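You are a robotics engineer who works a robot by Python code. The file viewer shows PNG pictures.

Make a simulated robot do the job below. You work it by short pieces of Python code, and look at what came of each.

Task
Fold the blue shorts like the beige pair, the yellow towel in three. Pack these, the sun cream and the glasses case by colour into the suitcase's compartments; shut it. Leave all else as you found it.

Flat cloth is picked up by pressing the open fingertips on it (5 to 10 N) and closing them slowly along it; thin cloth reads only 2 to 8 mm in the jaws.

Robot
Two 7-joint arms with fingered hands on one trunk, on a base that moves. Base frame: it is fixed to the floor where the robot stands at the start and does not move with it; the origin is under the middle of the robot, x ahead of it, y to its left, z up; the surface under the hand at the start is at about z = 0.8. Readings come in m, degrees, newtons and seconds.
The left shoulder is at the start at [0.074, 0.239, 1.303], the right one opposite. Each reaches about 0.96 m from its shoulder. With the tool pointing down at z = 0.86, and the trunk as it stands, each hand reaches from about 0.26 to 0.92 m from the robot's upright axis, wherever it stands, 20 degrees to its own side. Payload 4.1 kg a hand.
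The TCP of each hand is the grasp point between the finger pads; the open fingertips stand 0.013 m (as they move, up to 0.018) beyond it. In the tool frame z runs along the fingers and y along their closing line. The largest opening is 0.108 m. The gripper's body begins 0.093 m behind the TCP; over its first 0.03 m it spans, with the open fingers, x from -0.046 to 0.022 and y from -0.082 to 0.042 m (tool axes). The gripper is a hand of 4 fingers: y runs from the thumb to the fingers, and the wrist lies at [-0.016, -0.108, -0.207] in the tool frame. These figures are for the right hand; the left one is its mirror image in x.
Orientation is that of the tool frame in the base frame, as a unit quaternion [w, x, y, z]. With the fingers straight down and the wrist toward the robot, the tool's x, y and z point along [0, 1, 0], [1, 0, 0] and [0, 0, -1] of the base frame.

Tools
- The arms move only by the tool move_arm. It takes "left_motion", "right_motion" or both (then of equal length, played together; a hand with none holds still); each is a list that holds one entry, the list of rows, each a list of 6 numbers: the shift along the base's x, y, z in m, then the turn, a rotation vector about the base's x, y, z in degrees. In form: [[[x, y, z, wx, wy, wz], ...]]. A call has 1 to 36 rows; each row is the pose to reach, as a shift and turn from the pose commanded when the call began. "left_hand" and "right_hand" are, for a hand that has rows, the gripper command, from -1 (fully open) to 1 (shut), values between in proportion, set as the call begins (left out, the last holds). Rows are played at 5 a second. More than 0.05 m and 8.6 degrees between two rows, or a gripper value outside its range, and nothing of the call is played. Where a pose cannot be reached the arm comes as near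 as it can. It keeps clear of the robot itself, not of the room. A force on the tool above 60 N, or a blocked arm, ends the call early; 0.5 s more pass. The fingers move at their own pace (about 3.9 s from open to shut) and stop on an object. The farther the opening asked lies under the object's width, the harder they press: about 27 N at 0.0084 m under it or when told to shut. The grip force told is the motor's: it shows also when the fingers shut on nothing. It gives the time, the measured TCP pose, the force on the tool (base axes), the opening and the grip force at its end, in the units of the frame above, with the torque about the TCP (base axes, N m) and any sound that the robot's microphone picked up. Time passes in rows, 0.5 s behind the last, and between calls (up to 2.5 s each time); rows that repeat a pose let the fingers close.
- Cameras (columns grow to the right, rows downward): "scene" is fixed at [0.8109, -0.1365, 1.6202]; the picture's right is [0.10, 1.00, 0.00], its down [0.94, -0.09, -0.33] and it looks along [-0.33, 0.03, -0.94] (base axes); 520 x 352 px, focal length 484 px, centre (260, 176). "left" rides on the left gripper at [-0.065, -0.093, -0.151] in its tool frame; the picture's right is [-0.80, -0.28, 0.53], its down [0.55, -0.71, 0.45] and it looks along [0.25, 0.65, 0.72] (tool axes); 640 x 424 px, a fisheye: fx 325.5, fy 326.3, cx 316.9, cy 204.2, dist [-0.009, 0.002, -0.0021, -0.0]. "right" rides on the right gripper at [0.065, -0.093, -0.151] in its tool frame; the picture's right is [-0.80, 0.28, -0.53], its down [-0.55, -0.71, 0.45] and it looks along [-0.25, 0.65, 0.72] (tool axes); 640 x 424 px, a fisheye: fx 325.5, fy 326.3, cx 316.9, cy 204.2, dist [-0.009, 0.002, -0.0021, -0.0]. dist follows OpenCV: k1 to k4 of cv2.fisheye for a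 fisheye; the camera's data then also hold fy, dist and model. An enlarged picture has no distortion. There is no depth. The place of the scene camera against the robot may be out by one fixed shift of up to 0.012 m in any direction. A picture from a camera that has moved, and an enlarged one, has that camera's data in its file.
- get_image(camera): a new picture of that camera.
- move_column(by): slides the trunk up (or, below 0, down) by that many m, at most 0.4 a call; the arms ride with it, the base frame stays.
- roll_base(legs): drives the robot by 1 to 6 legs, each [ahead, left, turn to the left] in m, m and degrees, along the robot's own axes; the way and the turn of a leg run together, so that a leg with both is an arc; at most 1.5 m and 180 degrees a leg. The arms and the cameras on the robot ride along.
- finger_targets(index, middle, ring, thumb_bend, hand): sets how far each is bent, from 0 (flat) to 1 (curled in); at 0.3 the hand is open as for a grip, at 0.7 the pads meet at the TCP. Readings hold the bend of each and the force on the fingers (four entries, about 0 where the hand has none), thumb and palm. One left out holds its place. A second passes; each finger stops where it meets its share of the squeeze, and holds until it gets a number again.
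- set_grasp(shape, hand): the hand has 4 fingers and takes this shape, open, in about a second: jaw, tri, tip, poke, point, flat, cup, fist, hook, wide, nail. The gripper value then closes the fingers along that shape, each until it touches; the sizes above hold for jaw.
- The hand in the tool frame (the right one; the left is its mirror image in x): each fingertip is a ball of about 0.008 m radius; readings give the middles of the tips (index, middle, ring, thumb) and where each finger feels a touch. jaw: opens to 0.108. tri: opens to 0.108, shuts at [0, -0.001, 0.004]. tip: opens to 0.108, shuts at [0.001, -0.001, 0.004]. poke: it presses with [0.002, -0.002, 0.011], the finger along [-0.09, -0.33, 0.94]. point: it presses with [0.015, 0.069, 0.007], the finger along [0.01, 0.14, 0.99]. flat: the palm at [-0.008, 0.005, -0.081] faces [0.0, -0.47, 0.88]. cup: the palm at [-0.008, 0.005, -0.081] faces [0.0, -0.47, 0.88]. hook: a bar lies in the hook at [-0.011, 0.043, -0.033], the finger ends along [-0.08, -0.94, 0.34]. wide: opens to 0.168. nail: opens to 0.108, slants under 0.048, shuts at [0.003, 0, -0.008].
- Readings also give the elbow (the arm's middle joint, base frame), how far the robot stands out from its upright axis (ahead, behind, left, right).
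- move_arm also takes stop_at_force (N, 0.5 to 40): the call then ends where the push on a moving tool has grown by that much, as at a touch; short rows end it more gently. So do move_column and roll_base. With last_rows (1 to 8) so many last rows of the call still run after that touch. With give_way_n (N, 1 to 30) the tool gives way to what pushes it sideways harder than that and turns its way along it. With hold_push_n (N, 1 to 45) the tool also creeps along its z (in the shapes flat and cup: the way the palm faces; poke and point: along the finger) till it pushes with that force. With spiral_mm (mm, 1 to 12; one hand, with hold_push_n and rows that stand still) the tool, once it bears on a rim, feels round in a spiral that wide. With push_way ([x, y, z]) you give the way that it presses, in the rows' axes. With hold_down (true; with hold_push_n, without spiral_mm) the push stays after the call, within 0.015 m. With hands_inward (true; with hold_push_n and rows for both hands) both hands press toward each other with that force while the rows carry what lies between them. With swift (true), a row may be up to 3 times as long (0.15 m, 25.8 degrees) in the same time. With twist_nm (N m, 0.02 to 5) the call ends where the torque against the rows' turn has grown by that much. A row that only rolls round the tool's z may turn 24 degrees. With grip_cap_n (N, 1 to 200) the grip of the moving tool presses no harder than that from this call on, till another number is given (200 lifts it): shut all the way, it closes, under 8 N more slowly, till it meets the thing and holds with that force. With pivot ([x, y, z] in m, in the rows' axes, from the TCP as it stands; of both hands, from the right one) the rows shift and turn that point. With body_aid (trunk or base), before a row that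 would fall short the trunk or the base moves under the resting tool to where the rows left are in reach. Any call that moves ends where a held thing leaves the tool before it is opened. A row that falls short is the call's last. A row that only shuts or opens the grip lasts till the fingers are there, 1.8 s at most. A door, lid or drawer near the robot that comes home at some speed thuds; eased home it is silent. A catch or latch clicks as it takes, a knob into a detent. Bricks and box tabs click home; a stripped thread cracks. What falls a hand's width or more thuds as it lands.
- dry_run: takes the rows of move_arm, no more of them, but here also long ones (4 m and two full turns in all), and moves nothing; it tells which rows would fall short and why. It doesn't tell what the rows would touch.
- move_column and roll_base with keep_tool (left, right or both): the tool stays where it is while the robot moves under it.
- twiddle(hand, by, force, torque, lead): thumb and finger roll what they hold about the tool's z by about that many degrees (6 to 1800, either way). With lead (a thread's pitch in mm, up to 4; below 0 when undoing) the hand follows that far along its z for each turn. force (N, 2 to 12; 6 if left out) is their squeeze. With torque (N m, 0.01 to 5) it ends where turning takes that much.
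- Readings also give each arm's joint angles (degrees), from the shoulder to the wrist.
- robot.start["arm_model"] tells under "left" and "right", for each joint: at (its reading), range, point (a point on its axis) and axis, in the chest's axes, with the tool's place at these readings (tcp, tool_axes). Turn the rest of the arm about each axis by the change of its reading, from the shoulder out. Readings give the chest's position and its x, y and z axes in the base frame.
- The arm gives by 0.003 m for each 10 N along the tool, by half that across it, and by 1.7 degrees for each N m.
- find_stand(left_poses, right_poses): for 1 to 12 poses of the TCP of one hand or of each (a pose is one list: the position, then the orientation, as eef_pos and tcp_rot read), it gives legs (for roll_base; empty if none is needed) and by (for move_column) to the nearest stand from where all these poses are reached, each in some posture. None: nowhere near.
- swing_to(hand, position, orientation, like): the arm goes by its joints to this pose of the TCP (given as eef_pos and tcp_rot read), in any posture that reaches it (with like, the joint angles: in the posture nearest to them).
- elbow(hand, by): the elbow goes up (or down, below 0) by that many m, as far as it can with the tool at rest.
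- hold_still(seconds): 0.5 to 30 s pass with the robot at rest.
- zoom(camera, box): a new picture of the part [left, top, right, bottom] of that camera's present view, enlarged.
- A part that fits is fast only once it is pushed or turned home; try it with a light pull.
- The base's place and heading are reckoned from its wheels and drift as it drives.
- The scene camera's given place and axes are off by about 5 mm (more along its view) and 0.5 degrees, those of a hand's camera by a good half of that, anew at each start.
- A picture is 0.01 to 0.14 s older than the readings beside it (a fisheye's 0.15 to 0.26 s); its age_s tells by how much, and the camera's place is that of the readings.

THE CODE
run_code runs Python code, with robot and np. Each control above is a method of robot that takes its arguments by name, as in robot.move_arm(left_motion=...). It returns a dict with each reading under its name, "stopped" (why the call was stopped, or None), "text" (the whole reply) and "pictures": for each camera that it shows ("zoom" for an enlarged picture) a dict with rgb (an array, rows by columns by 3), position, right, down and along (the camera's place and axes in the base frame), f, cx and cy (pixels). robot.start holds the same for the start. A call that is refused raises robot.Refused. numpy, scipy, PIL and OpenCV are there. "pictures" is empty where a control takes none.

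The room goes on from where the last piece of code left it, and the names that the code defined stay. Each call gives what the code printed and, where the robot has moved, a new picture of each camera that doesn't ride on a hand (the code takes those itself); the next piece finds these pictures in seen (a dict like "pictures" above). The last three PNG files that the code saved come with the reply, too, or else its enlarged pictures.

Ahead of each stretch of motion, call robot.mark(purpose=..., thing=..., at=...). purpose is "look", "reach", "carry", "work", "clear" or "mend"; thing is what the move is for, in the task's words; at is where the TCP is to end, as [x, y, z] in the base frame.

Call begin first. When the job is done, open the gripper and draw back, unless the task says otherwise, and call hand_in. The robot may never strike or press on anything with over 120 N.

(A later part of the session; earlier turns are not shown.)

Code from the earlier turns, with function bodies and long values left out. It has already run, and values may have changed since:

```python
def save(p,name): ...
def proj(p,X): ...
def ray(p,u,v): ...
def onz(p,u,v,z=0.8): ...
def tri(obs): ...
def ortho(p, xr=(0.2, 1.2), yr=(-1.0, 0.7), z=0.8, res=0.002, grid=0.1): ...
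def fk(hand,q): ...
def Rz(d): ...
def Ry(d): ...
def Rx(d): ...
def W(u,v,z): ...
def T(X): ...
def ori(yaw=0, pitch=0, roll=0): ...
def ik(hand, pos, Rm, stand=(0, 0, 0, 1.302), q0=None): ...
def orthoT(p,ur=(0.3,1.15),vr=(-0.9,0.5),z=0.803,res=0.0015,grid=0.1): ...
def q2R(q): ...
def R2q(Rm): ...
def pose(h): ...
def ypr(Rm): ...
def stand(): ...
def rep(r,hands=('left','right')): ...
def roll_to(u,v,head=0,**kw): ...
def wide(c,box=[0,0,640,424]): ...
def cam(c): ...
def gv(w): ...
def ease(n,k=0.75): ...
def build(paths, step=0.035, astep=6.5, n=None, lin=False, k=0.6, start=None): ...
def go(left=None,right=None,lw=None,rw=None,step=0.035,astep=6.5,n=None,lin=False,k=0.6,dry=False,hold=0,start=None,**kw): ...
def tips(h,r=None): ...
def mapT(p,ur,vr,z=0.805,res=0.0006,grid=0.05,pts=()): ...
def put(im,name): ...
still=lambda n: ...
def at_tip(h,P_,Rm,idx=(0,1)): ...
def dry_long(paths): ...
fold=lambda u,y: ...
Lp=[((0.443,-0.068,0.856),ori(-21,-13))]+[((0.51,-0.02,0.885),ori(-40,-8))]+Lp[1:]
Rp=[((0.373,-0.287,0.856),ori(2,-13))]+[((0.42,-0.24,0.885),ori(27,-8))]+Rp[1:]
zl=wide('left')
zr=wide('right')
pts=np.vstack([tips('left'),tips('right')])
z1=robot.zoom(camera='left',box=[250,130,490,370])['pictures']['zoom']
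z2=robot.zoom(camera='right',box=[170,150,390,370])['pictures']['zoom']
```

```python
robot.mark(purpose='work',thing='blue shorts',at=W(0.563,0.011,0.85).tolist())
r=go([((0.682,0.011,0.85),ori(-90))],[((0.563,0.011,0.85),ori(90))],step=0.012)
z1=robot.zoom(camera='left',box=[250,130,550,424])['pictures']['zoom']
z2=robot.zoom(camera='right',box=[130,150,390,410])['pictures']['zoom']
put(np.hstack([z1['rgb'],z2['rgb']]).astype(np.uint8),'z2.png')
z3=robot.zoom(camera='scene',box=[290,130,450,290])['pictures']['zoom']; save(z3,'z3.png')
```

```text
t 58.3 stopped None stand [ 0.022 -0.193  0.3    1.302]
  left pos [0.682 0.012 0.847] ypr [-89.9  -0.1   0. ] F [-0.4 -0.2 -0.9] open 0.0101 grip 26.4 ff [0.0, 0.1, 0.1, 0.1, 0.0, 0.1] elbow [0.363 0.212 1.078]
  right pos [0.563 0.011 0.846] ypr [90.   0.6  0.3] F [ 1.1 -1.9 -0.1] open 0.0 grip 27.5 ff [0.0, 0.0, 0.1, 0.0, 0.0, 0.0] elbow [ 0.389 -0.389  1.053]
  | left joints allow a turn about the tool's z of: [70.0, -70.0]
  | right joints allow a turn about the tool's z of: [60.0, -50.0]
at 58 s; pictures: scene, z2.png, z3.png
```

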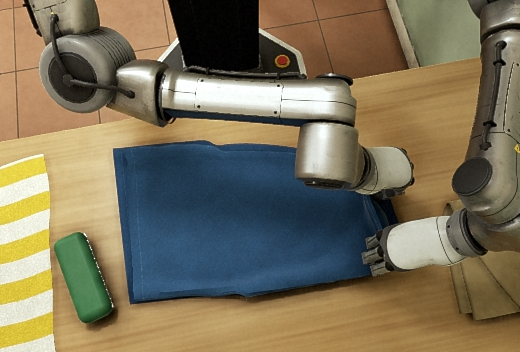

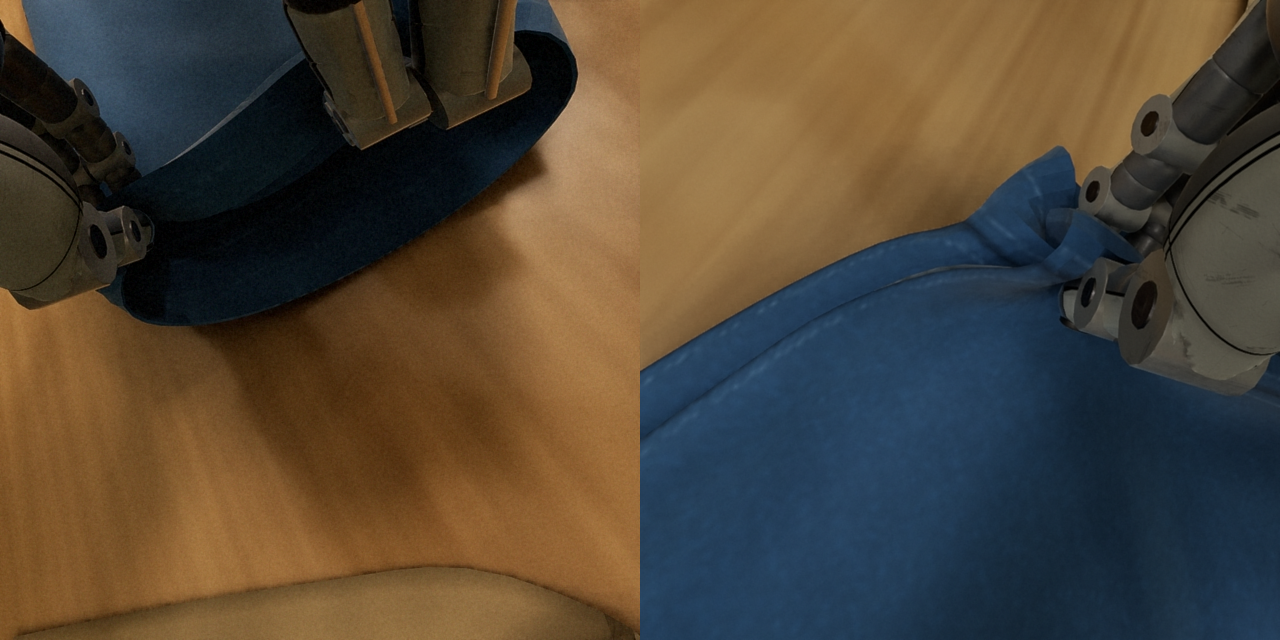

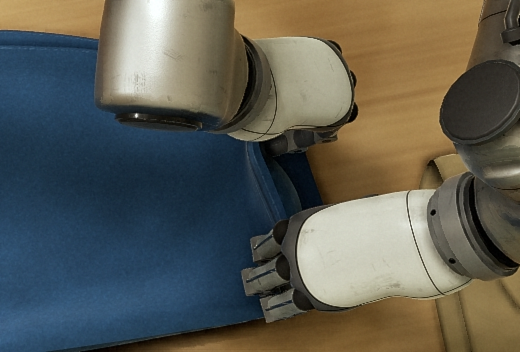

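```python
z1=robot.zoom(camera='left',box=[250,130,490,370])['pictures']['zoom']
z2=robot.zoom(camera='right',box=[170,150,390,370])['pictures']['zoom']
def gam(a,g=0.55): return (255*(np.asarray(a)/255.)**g).astype(np.uint8)
put(gam(np.hstack([z1['rgb'],z2['rgb']])),'z2.png')
z1=robot.zoom(camera='left',box=[420,130,580,260])['pictures']['zoom']
z2=robot.zoom(camera='right',box=[250,200,350,300])['pictures']['zoom']
put(gam(np.hstack([z1['rgb'],z2['rgb']])),'z1.png')
z2=robot.zoom(camera='right',box=[300,330,520,424])['pictures']['zoom']
z1=robot.zoom(camera='left',box=[290,230,420,340])['pictures']['zoom']
put(gam(np.hstack([z1['rgb'],z2['rgb']])),'z3.png')
```

```text
at 58 s; pictures: z2.png, z1.png, z3.png
```

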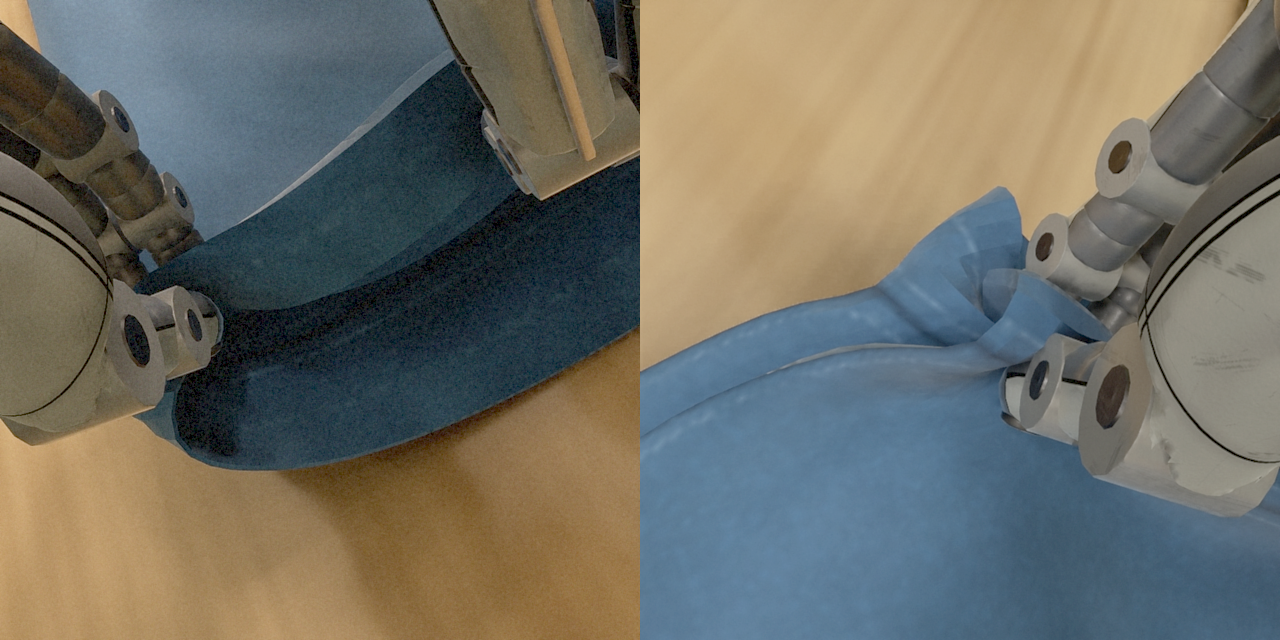

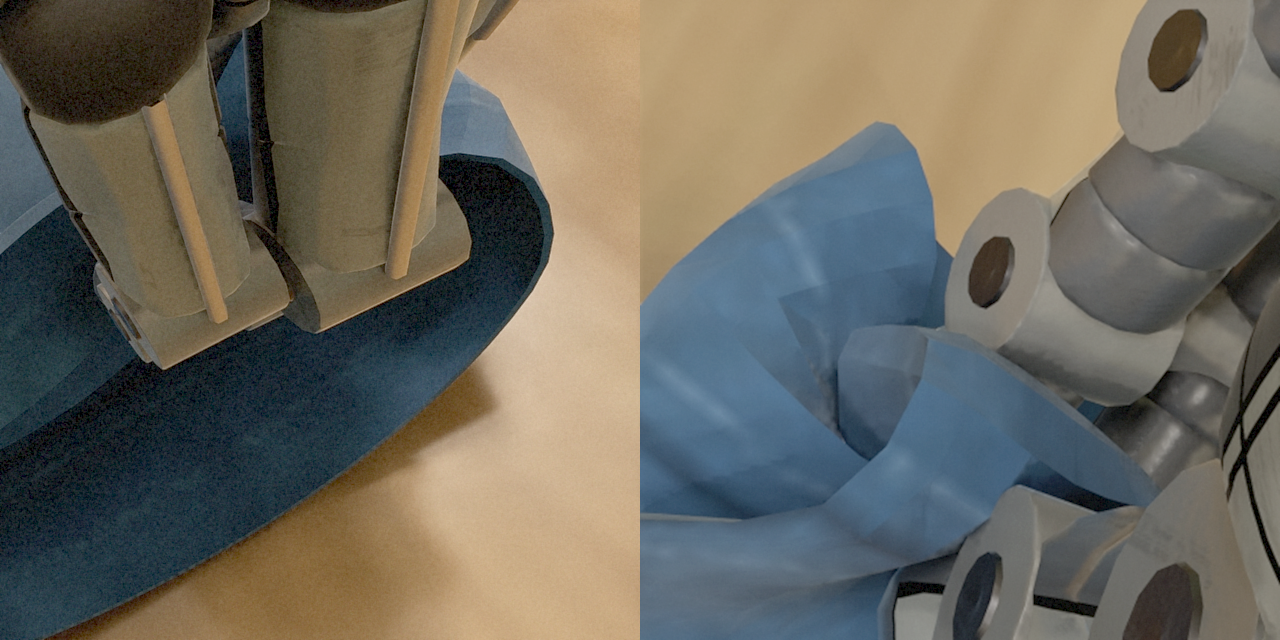

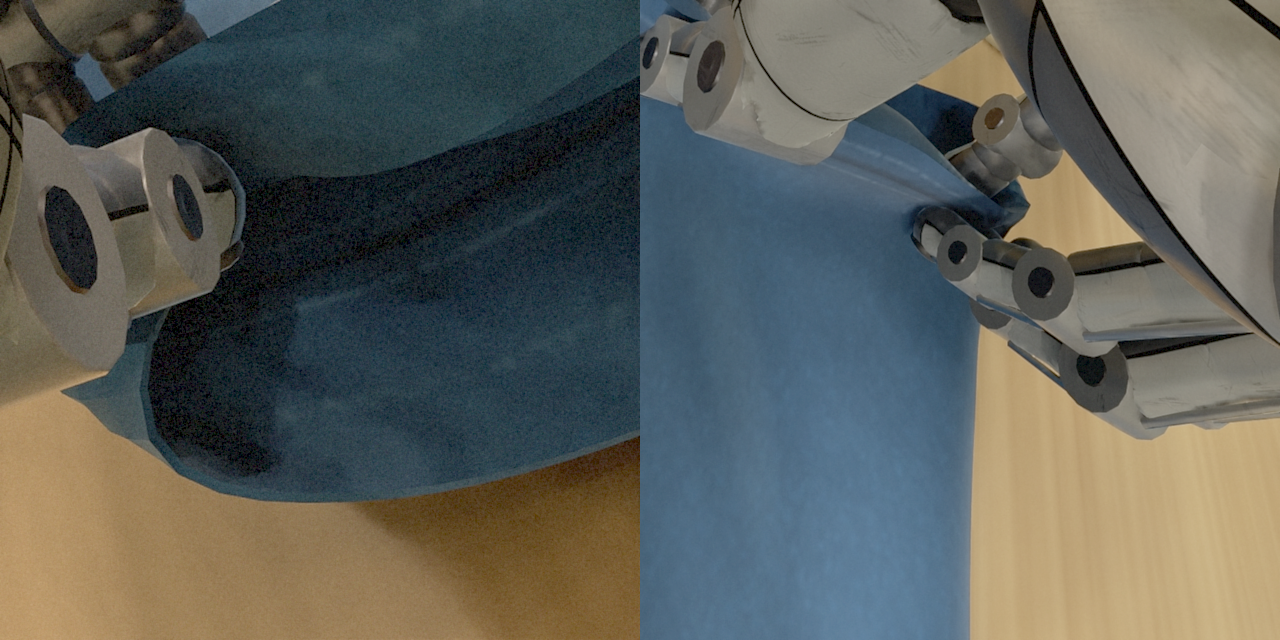

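```python
robot.mark(purpose='work',thing='blue shorts',at=W(0.563,-0.308,0.845).tolist())
arc=[(0.065,0.858),(0.02,0.92),(-0.065,0.975),(-0.155,0.995)]
Lp=[((0.682,v,z),ori(-90)) for v,z in arc]; Rp=[((0.563,v,z),ori(90)) for v,z in arc]
r=go(Lp,Rp,step=0.022)
zl=wide('left');zr=wide('right')
put(gam(np.hstack([zl['rgb'],zr['rgb']]),0.7),'z2.png')
put(mapT(cam('scene'),(0.33,0.85),(-0.55,0.15),res=0.0008),'z3.png')
```

```text
t 62.9 stopped None stand [ 0.022 -0.193  0.3    1.302]
  left pos [ 0.682 -0.156  0.995] ypr [-90.4  -0.1   0. ] F [-0.  -0.2  0. ] open 0.0099 grip 26.8 ff [0.1, 0.0, 0.0, 0.0, 0.0, 0.0] elbow [0.424 0.147 1.119]
  right pos [ 0.563 -0.156  0.995] ypr [89.9 -0.3 -0.1] F [ 0.3 -1.1 -0.5] open 0.0 grip 27.3 ff [0.0, 0.0, 0.0, 0.1, 0.0, 0.0] elbow [ 0.411 -0.552  1.112]
  | left joints allow a turn about the tool's z of: [130.0, -70.0]
  | right joints allow a turn about the tool's z of: [100.0, -80.0]
at 63 s; pictures: scene, z2.png, z3.png
```

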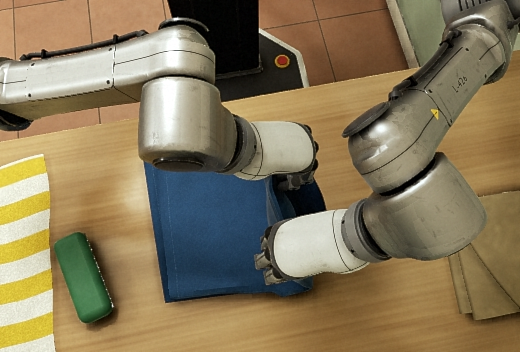

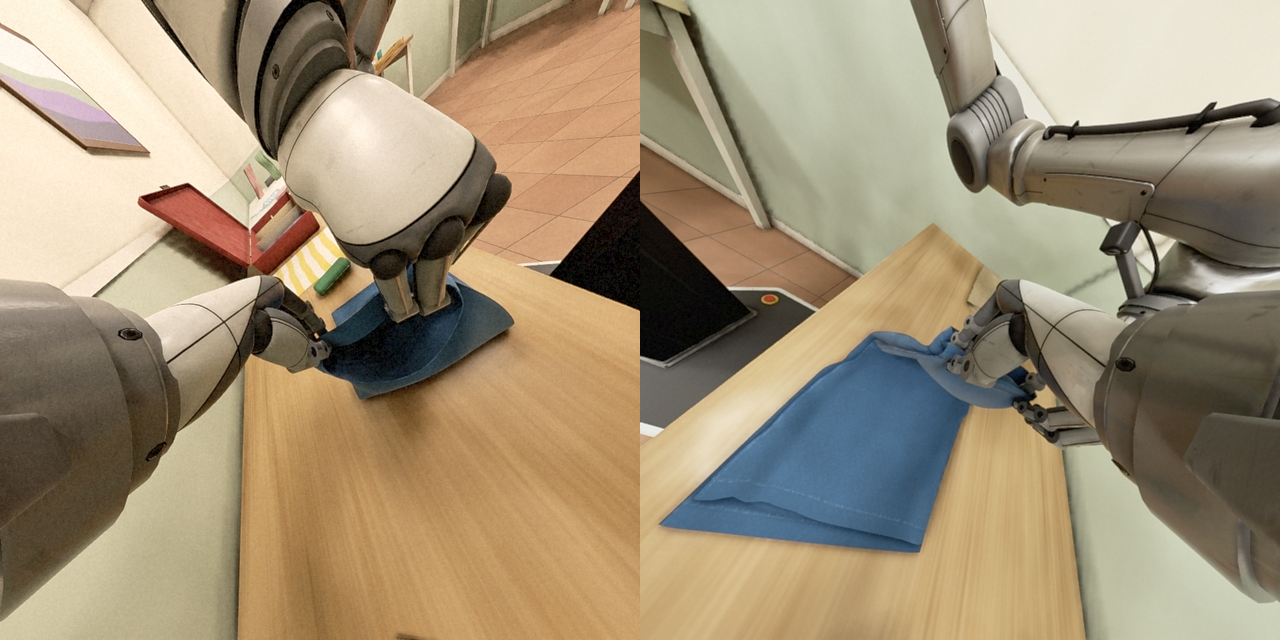

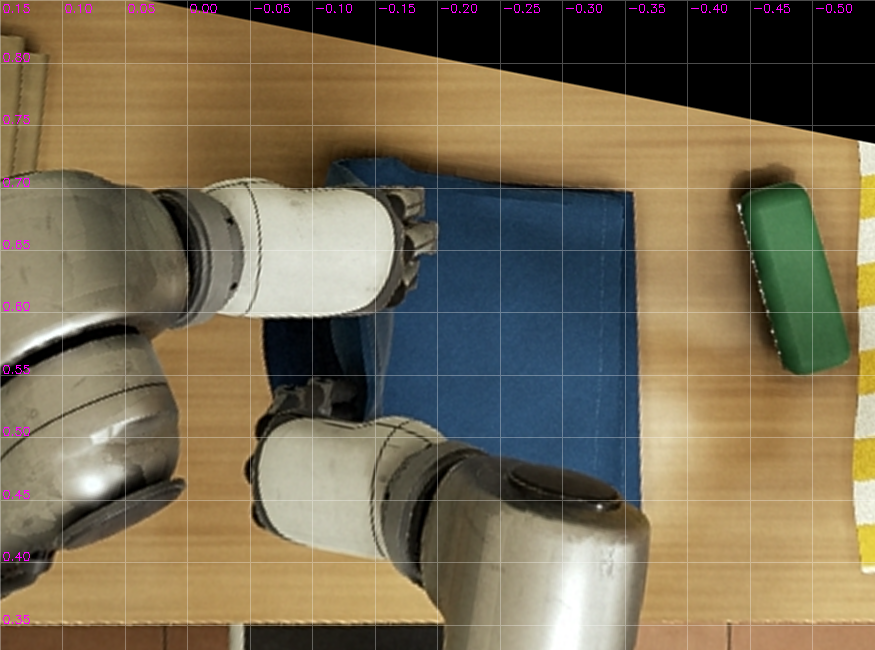

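```python
arc=[(-0.238,0.962),(-0.297,0.897),(-0.317,0.848)]
Lp=[((0.682,v,z),ori(-90)) for v,z in arc]; Rp=[((0.563,v,z),ori(90)) for v,z in arc]
r=go(Lp,Rp,step=0.022)
zl=wide('left');zr=wide('right')
put(gam(np.hstack([zl['rgb'],zr['rgb']]),0.7),'z2.png')
put(gam(mapT(cam('scene'),(0.33,0.85),(-0.55,0.15),res=0.0008),0.7),'z3.png')
```

```text
t 66.6 stopped None stand [ 0.022 -0.193  0.3    1.302]
  left pos [ 0.682 -0.316  0.848] ypr [-90.   -0.1   0.1] F [ 0.4 -0.6 -0.6] open 0.0099 grip 26.9 ff [0.1, 0.0, 0.0, 0.0, 0.2, 0.0] elbow [ 0.419 -0.003  1.093]
  right pos [ 0.562 -0.316  0.848] ypr [90.   0.2 -0.1] F [ 1.2 -0.6  0.9] open 0.0 grip 26.6 ff [0.1, 0.0, 0.0, 0.0, 0.1, 0.0] elbow [ 0.315 -0.65   1.075]
  | left joints allow a turn about the tool's z of: [20.0, -70.0]
  | right joints allow a turn about the tool's z of: [150.0, -60.0]
at 67 s; pictures: scene, z2.png, z3.png
```

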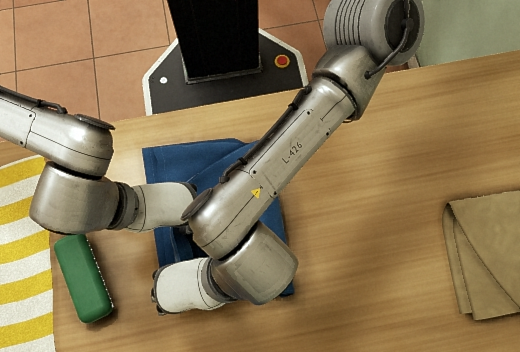

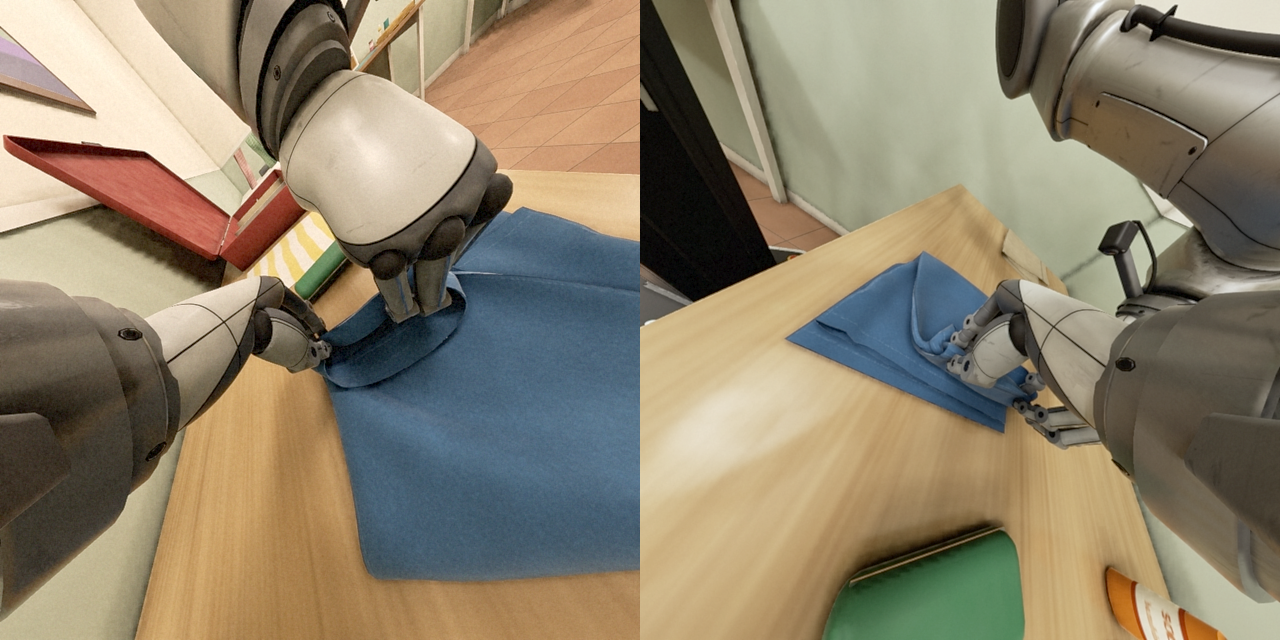

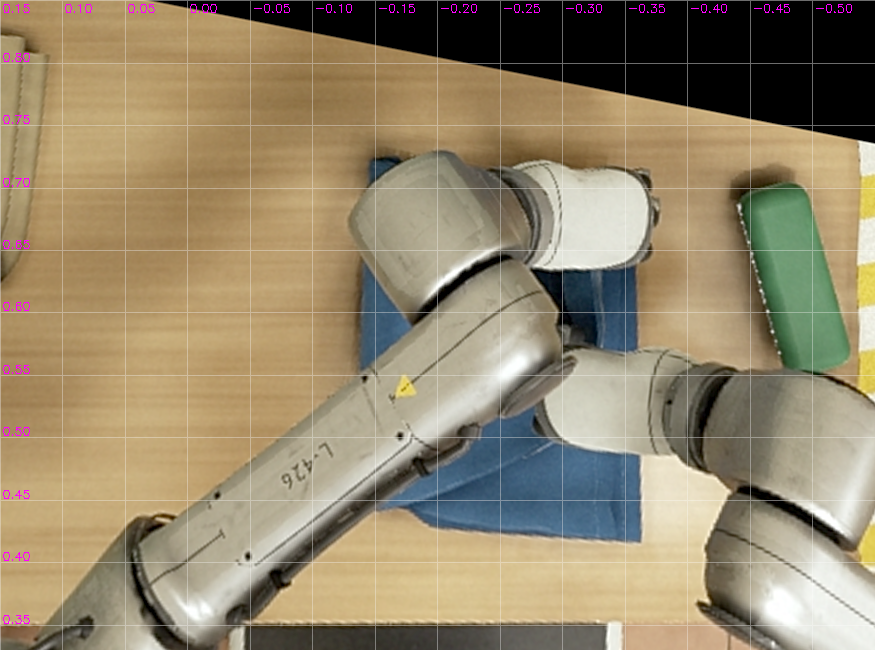

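```python
robot.mark(purpose='work',thing='blue shorts',at=W(0.563,-0.331,0.843).tolist())
r=go([((0.682,-0.331,0.843),ori(-90))],[((0.563,-0.331,0.843),ori(90))],n=2)
robot.mark(purpose='clear',thing='blue shorts',at=W(0.563,-0.331,0.85).tolist())
m=build({'left':[((0.682,-0.335,0.85),None)],'right':[((0.563,-0.335,0.85),None)]},n=3)
for k_ in m: m[k_][0]=[[0]*6]*4+m[k_][0]
r=rep(robot.move_arm(**m,left_hand=gv(0.05),right_hand=gv(0.05)))
z1=robot.zoom(camera='left',box=[250,130,550,424])['pictures']['zoom']
z2=robot.zoom(camera='right',box=[130,150,450,424])['pictures']['zoom']
put(gam(np.hstack([z1['rgb'],z2['rgb']]),0.65),'z2.png')
```

```text
t 67.6 stopped None stand [ 0.022 -0.193  0.4    1.302]
  left pos [ 0.682 -0.331  0.843] ypr [-90.   -0.1   0.1] F [ 0.7  0.4 -0.4] open 0.0099 grip 27.0 ff [0.0, 0.0, 0.1, 0.0, 0.0, 0.1] elbow [ 0.419 -0.021  1.098]
  right pos [ 0.563 -0.331  0.843] ypr [89.9  0.1 -0. ] F [0.7 0.  0.4] open 0.0 grip 27.6 ff [0.0, 0.0, 0.0, 0.0, 0.0, 0.1] elbow [ 0.31  -0.656  1.077]
  | left joints allow a turn about the tool's z of: [10.0, -70.0]
  | right joints allow a turn about the tool's z of: [160.0, -60.0]
t 70.2 stopped None stand [ 0.022 -0.193  0.3    1.302]
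  left pos [ 0.682 -0.336  0.85 ] ypr [-89.9  -0.1   0.1] F [ 0.3 -0.  -2. ] open 0.05 grip 0.0 ff [0.1, 0.0, 0.0, 0.0, 0.1, 0.0] elbow [ 0.42  -0.022  1.1  ]
  right pos [ 0.563 -0.336  0.85 ] ypr [89.9 -0.1  0. ] F [-0.4 -0.6  0.2] open 0.0508 grip 0.0 ff [0.0, 0.1, 0.0, 0.0, 0.0, 0.0] elbow [ 0.31  -0.661  1.081]
  | left joints allow a turn about the tool's z of: [10.0, -70.0]
  | right joints allow a turn about the tool's z of: [160.0, -60.0]
at 70 s; pictures: scene, z2.png
```

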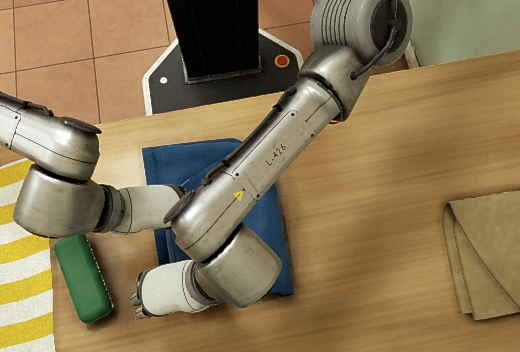

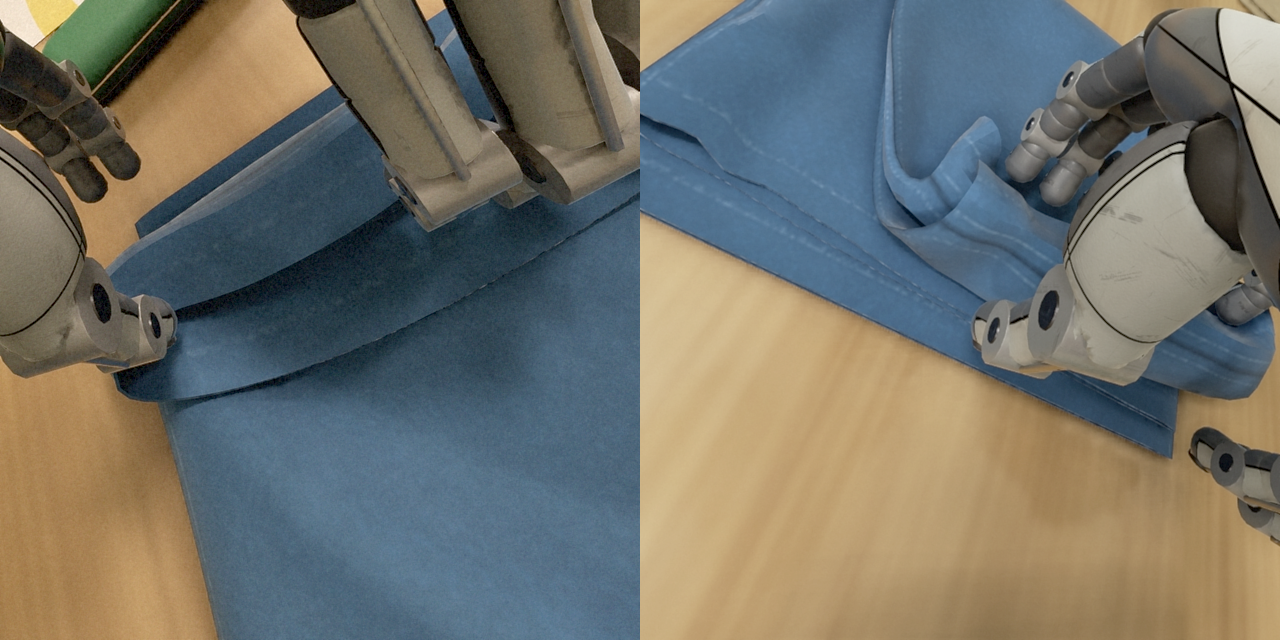

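```python
zl=wide('left');zr=wide('right')
pts=np.vstack([tips('left'),tips('right')]); print(pts)
put(gam(np.hstack([mapT(zl,(0.4,0.8),(-0.42,-0.12),z=0.82,res=0.0005,pts=pts),mapT(zr,(0.4,0.8),(-0.42,-0.12),z=0.82,res=0.0005,pts=pts)]),0.65),'z1.png')
```

```text
[[ 0.673 -0.37   0.846]
 [ 0.691 -0.369  0.847]
 [ 0.71  -0.369  0.851]
 [ 0.684 -0.302  0.847]
 [ 0.554 -0.302  0.845]
 [ 0.573 -0.302  0.846]
 [ 0.592 -0.302  0.849]
 [ 0.566 -0.368  0.847]]
at 70 s; pictures: z1.png
```

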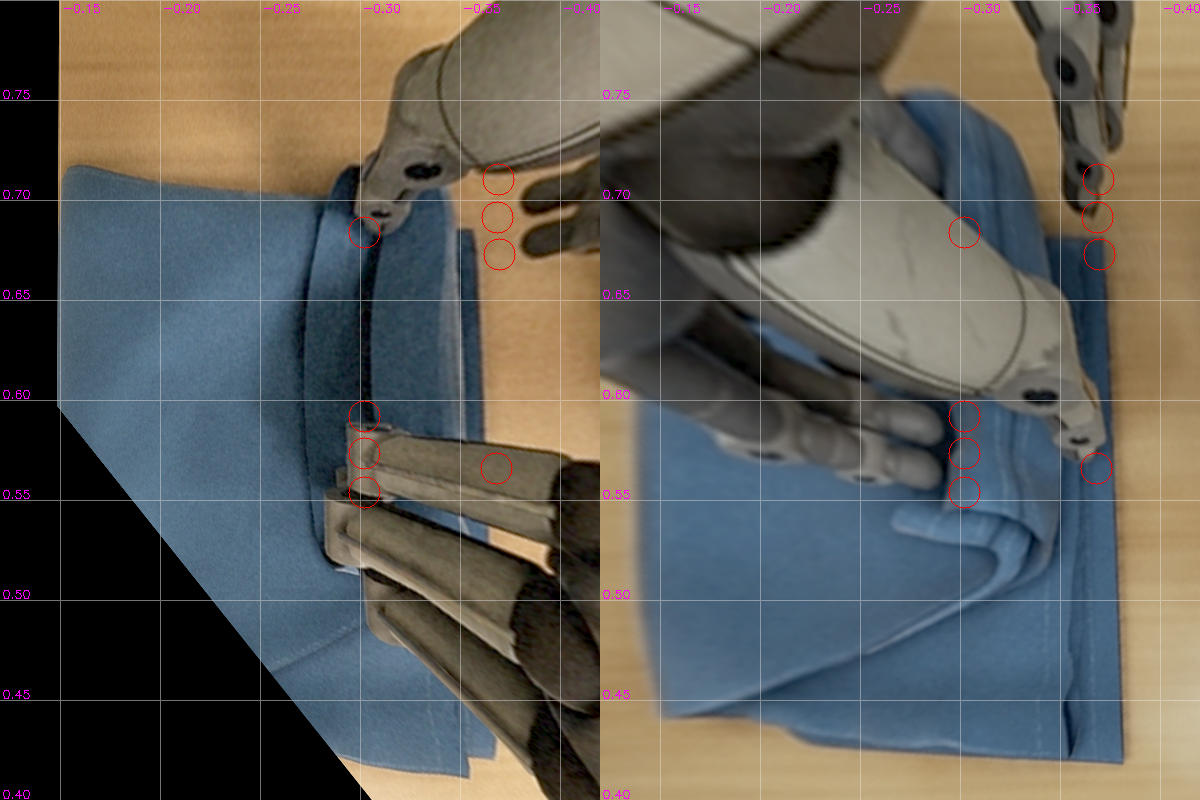

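```python
RR=ori(90,-22)
tp=np.array([0,0.026,0.004])
aR=np.array([0.612,-0.252,0.8225])-RR@tp
Lp=[((0.682,-0.325,0.882),ori(-88)),((0.68,-0.17,0.925),ori(-62)),((0.66,-0.07,0.935),ori(-45)),((0.65,-0.04,0.935),ori(-40))]
Rp=[((0.563,-0.334,0.878),ori(90,-2)),((0.585,-0.305,0.882),ori(90,-12)),(aR+[0,0,0.025],RR),(aR,RR)]
m=go(Lp,Rp,step=0.035,dry=True)
robot.mark(purpose='mend',thing='blue shorts',at=W(*aR).tolist())
r=go(Lp,Rp,step=0.035,rw=0.036)
print(tips('right'))
zl=wide('left')
z2=robot.zoom(camera='right',box=[170,130,420,380])['pictures']['zoom']
put(gam(np.hstack([zl['rgb'],z2['rgb']]),0.65),'z2.png')
```

```text
11 rows; every row is in reach
left fingertips at the last pose, as now bent (base frame): [[0.673, -0.001, 0.931], [0.684, 0.015, 0.931], [0.694, 0.03, 0.935], [0.624, 0.047, 0.932]]
right fingertips at the last pose, as now bent (base frame): [[0.625, -0.184, 0.82], [0.644, -0.182, 0.82], [0.661, -0.179, 0.824], [0.643, -0.244, 0.846]]
t 73.4 stopped None stand [ 0.022 -0.193  0.3    1.302]
  left pos [ 0.65  -0.039  0.935] ypr [-39.9   0.3  -0.4] F [ 0.5 -0.1  0.8] open 0.05 grip 0.2 ff [0.0, 0.1, 0.0, 0.0, 0.0, 0.0] elbow [0.302 0.218 1.027]
  right pos [ 0.612 -0.275  0.836] ypr [ 89.7 -21.8  -0.1] F [-1.5 -0.9  1.7] open 0.034 grip 0.1 ff [0.0, 0.0, 0.0, 0.0, 0.1, 0.0] elbow [ 0.398 -0.556  1.095]
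  | left joints allow a turn about the tool's z of: [200.0, -110.0]
  | right joints allow a turn about the tool's z of: [150.0, -100.0]
[[ 0.603 -0.253  0.822]
 [ 0.623 -0.252  0.823]
 [ 0.64  -0.251  0.826]
 [ 0.613 -0.3    0.843]]
at 73 s; pictures: scene, z2.png
```

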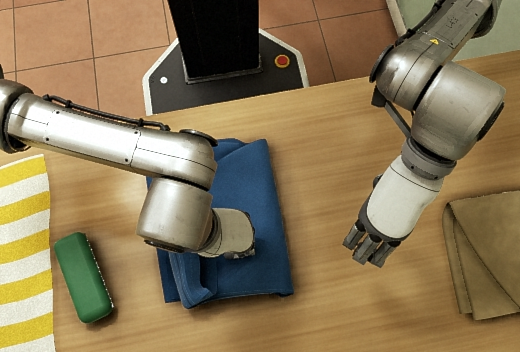

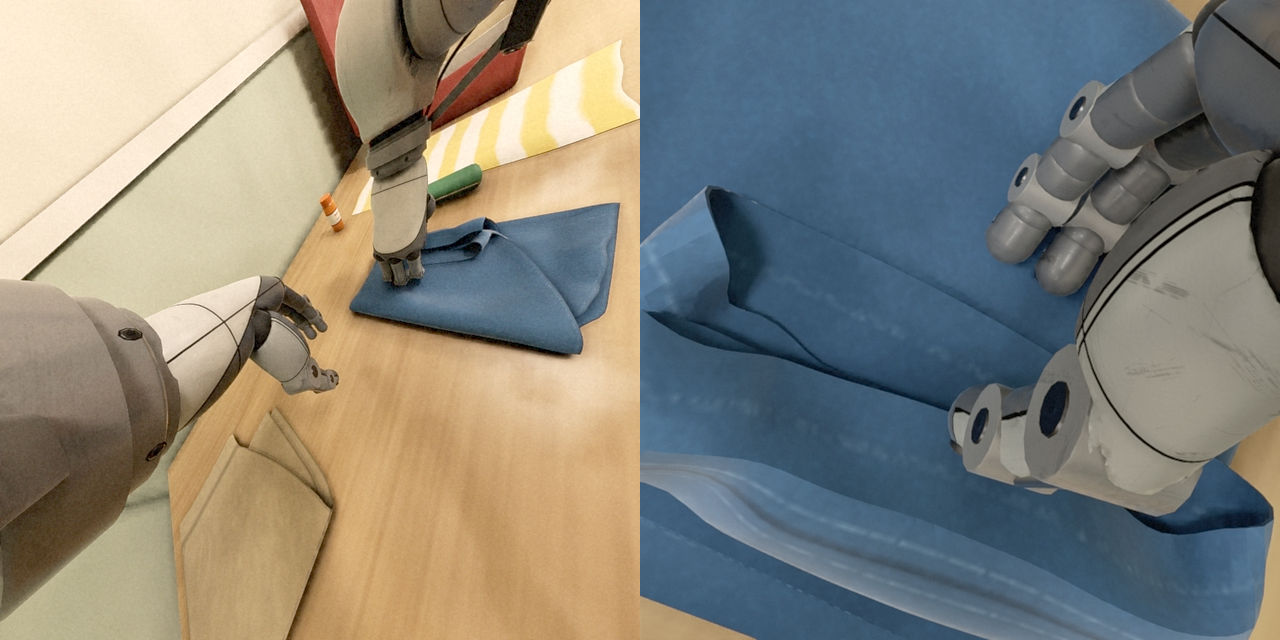

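```python
robot.mark(purpose='mend',thing='blue shorts',at=W(*(aR+[0,-0.15,0])).tolist())
r=go(None,[(aR+[0,-0.07,-0.001],RR)],step=0.012,k=0.3)
z1=robot.zoom(camera='left',box=[380,60,620,260])['pictures']['zoom']
z2=robot.zoom(camera='right',box=[150,130,450,424])['pictures']['zoom']
put(gam(np.hstack([z1['rgb'],z2['rgb']]),0.65),'z2.png')
```

```text
t 75.3 stopped None stand [ 0.022 -0.193  0.3    1.302]
  right pos [ 0.613 -0.345  0.835] ypr [ 90.3 -22.2  -0. ] F [-0.4 -1.5  1.4] open 0.0342 grip 0.1 ff [0.1, 0.1, 0.1, 0.0, 0.0, 0.0] elbow [ 0.379 -0.605  1.104]
  | right joints allow a turn about the tool's z of: [170.0, -160.0]
at 75 s; pictures: scene, z2.png
```

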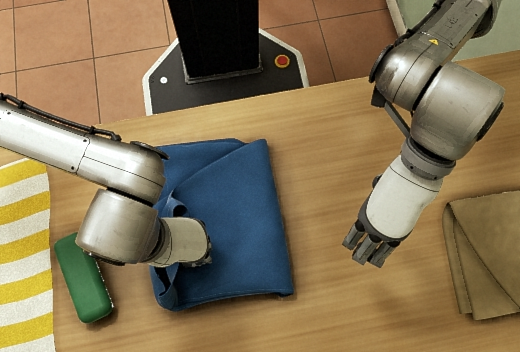

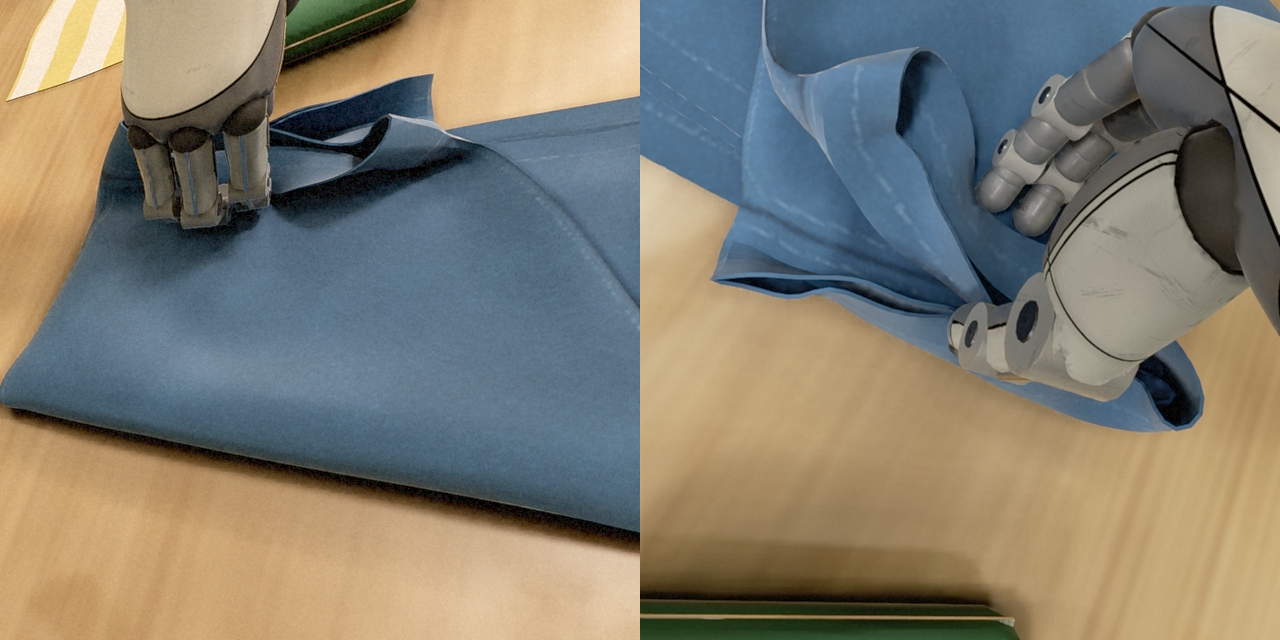

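```python
for uv in [(5,603),(350,607)]: print('case edge',T(onz(z2,*uv,z=0.82)))
p,_=pose('right')
r=go(None,[(p+[-0.012,-0.058,0],RR),(p+[-0.014,-0.070,0.006],RR),(p+[-0.014,-0.068,0.05],RR)],step=0.014,k=0.3)
z1=robot.zoom(camera='left',box=[380,60,620,260])['pictures']['zoom']
z2=robot.zoom(camera='right',box=[100,100,450,424])['pictures']['zoom']
put(gam(np.hstack([z1['rgb'],z2['rgb']]),0.65),'z2.png')
put(gam(mapT(cam('scene'),(0.33,0.85),(-0.6,0.0),res=0.0008),0.7),'z3.png')
```

```text
case edge [ 0.576 -0.477  0.82 ]
case edge [ 0.679 -0.447  0.82 ]
t 78.8 stopped None stand [ 0.022 -0.193  0.3    1.302]
  right pos [ 0.599 -0.412  0.884] ypr [ 89.8 -22.1   0.1] F [-1.3 -1.3  0.1] open 0.0347 grip 0.1 ff [0.0, 0.1, 0.1, 0.1, 0.1, 0.1] elbow [ 0.355 -0.664  1.136]
  | right joints allow a turn about the tool's z of: [170.0, -160.0]
at 79 s; pictures: scene, z2.png, z3.png
```

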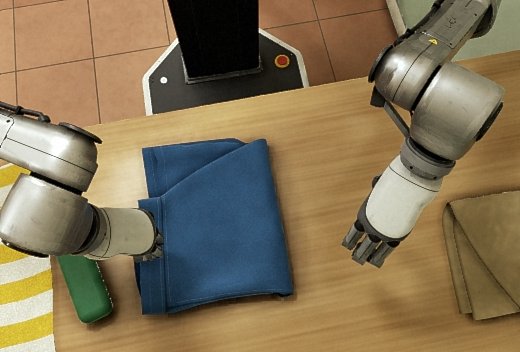

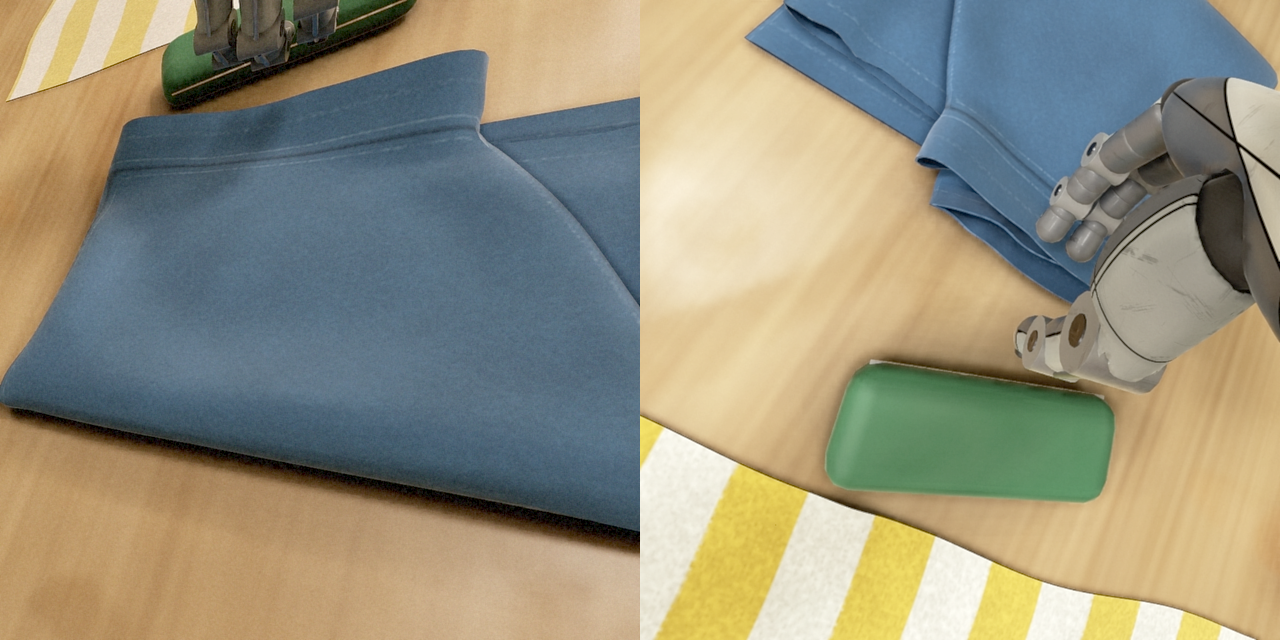

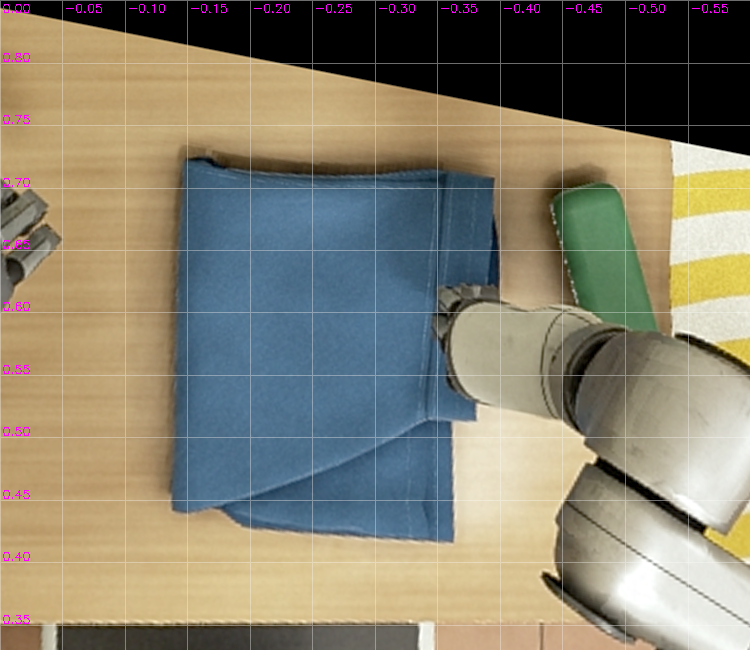

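```python
robot.mark(purpose='reach',thing='yellow towel',at=W(0.42,-0.81,0.82).tolist())
Lp=[((0.50,-0.055,0.925),ori(-22)),((0.37,-0.08,0.895),ori(-8))]
Rp=[((0.50,-0.37,0.915),ori(48,-10)),((0.37,-0.31,0.895),ori(8))]
m=go(Lp,Rp,step=0.04,astep=7.5,dry=True)
```

```text
14 rows; every row is in reach
left fingertips at the last pose, as now bent (base frame): [[0.409, -0.053, 0.891], [0.41, -0.034, 0.891], [0.41, -0.016, 0.895], [0.342, -0.038, 0.892]]
right fingertips at the last pose, as now bent (base frame): [[0.422, -0.258, 0.891], [0.426, -0.276, 0.891], [0.431, -0.293, 0.896], [0.374, -0.28, 0.892]]
at 79 s; pictures: scene
```

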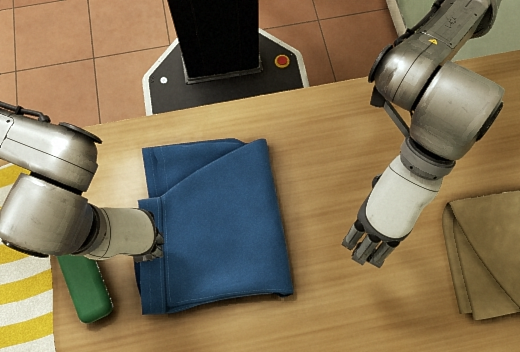

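```python
r=go(Lp,Rp,step=0.04,astep=7.5,lw=0.04,rw=0.04)
r=roll_to(0.085,-0.695,0)
zl=wide('left');zr=wide('right')
put(gam(np.hstack([zl['rgb'],zr['rgb']]),0.8),'z2.png')
pts=np.vstack([tips('left'),tips('right')])
put(np.hstack([mapT(zl,(0.3,1.0),(-0.95,-0.42),z=0.803,res=0.0009,pts=pts),mapT(zr,(0.3,1.0),(-0.95,-0.42),z=0.803,res=0.0009,pts=pts)]),'z1.png')
```

```text
t 82.6 stopped None stand [ 0.022 -0.193  0.3    1.303]
  left pos [ 0.37  -0.079  0.895] ypr [-8.1 -0.   0. ] F [-0.   0.9 -0.1] open 0.038 grip 0.1 ff [0.0, 0.0, 0.0, 0.0, 0.0, 0.0] elbow [0.062 0.164 0.937]
  right pos [ 0.369 -0.31   0.896] ypr [ 8.1  0.2 -0. ] F [-0.  -0.1  0.4] open 0.038 grip 0.0 ff [0.0, 0.0, 0.0, 0.0, 0.1, 0.0] elbow [ 0.096 -0.595  0.956]
  | left joints allow a turn about the tool's z of: [10.0, -60.0]
  | right joints allow a turn about the tool's z of: [60.0, -10.0]
t 85.7 stopped None stand [ 0.083 -0.692  0.2    1.303]
  left pos [ 0.431 -0.583  0.895] ypr [-8.5  0.2  0. ] F [ 1.  -0.3 -0.7] open 0.038 grip 0.0 ff [0.0, 0.1, 0.0, 0.0, 0.1, 0.0] elbow [ 0.123 -0.34   0.937]
  right pos [ 0.429 -0.813  0.896] ypr [ 7.9  0.2 -0. ] F [0.3 0.3 0.3] open 0.038 grip 0.1 ff [0.1, 0.0, 0.0, 0.1, 0.1, 0.0] elbow [ 0.156 -1.098  0.956]
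at 86 s; pictures: scene, z2.png, z1.png
```

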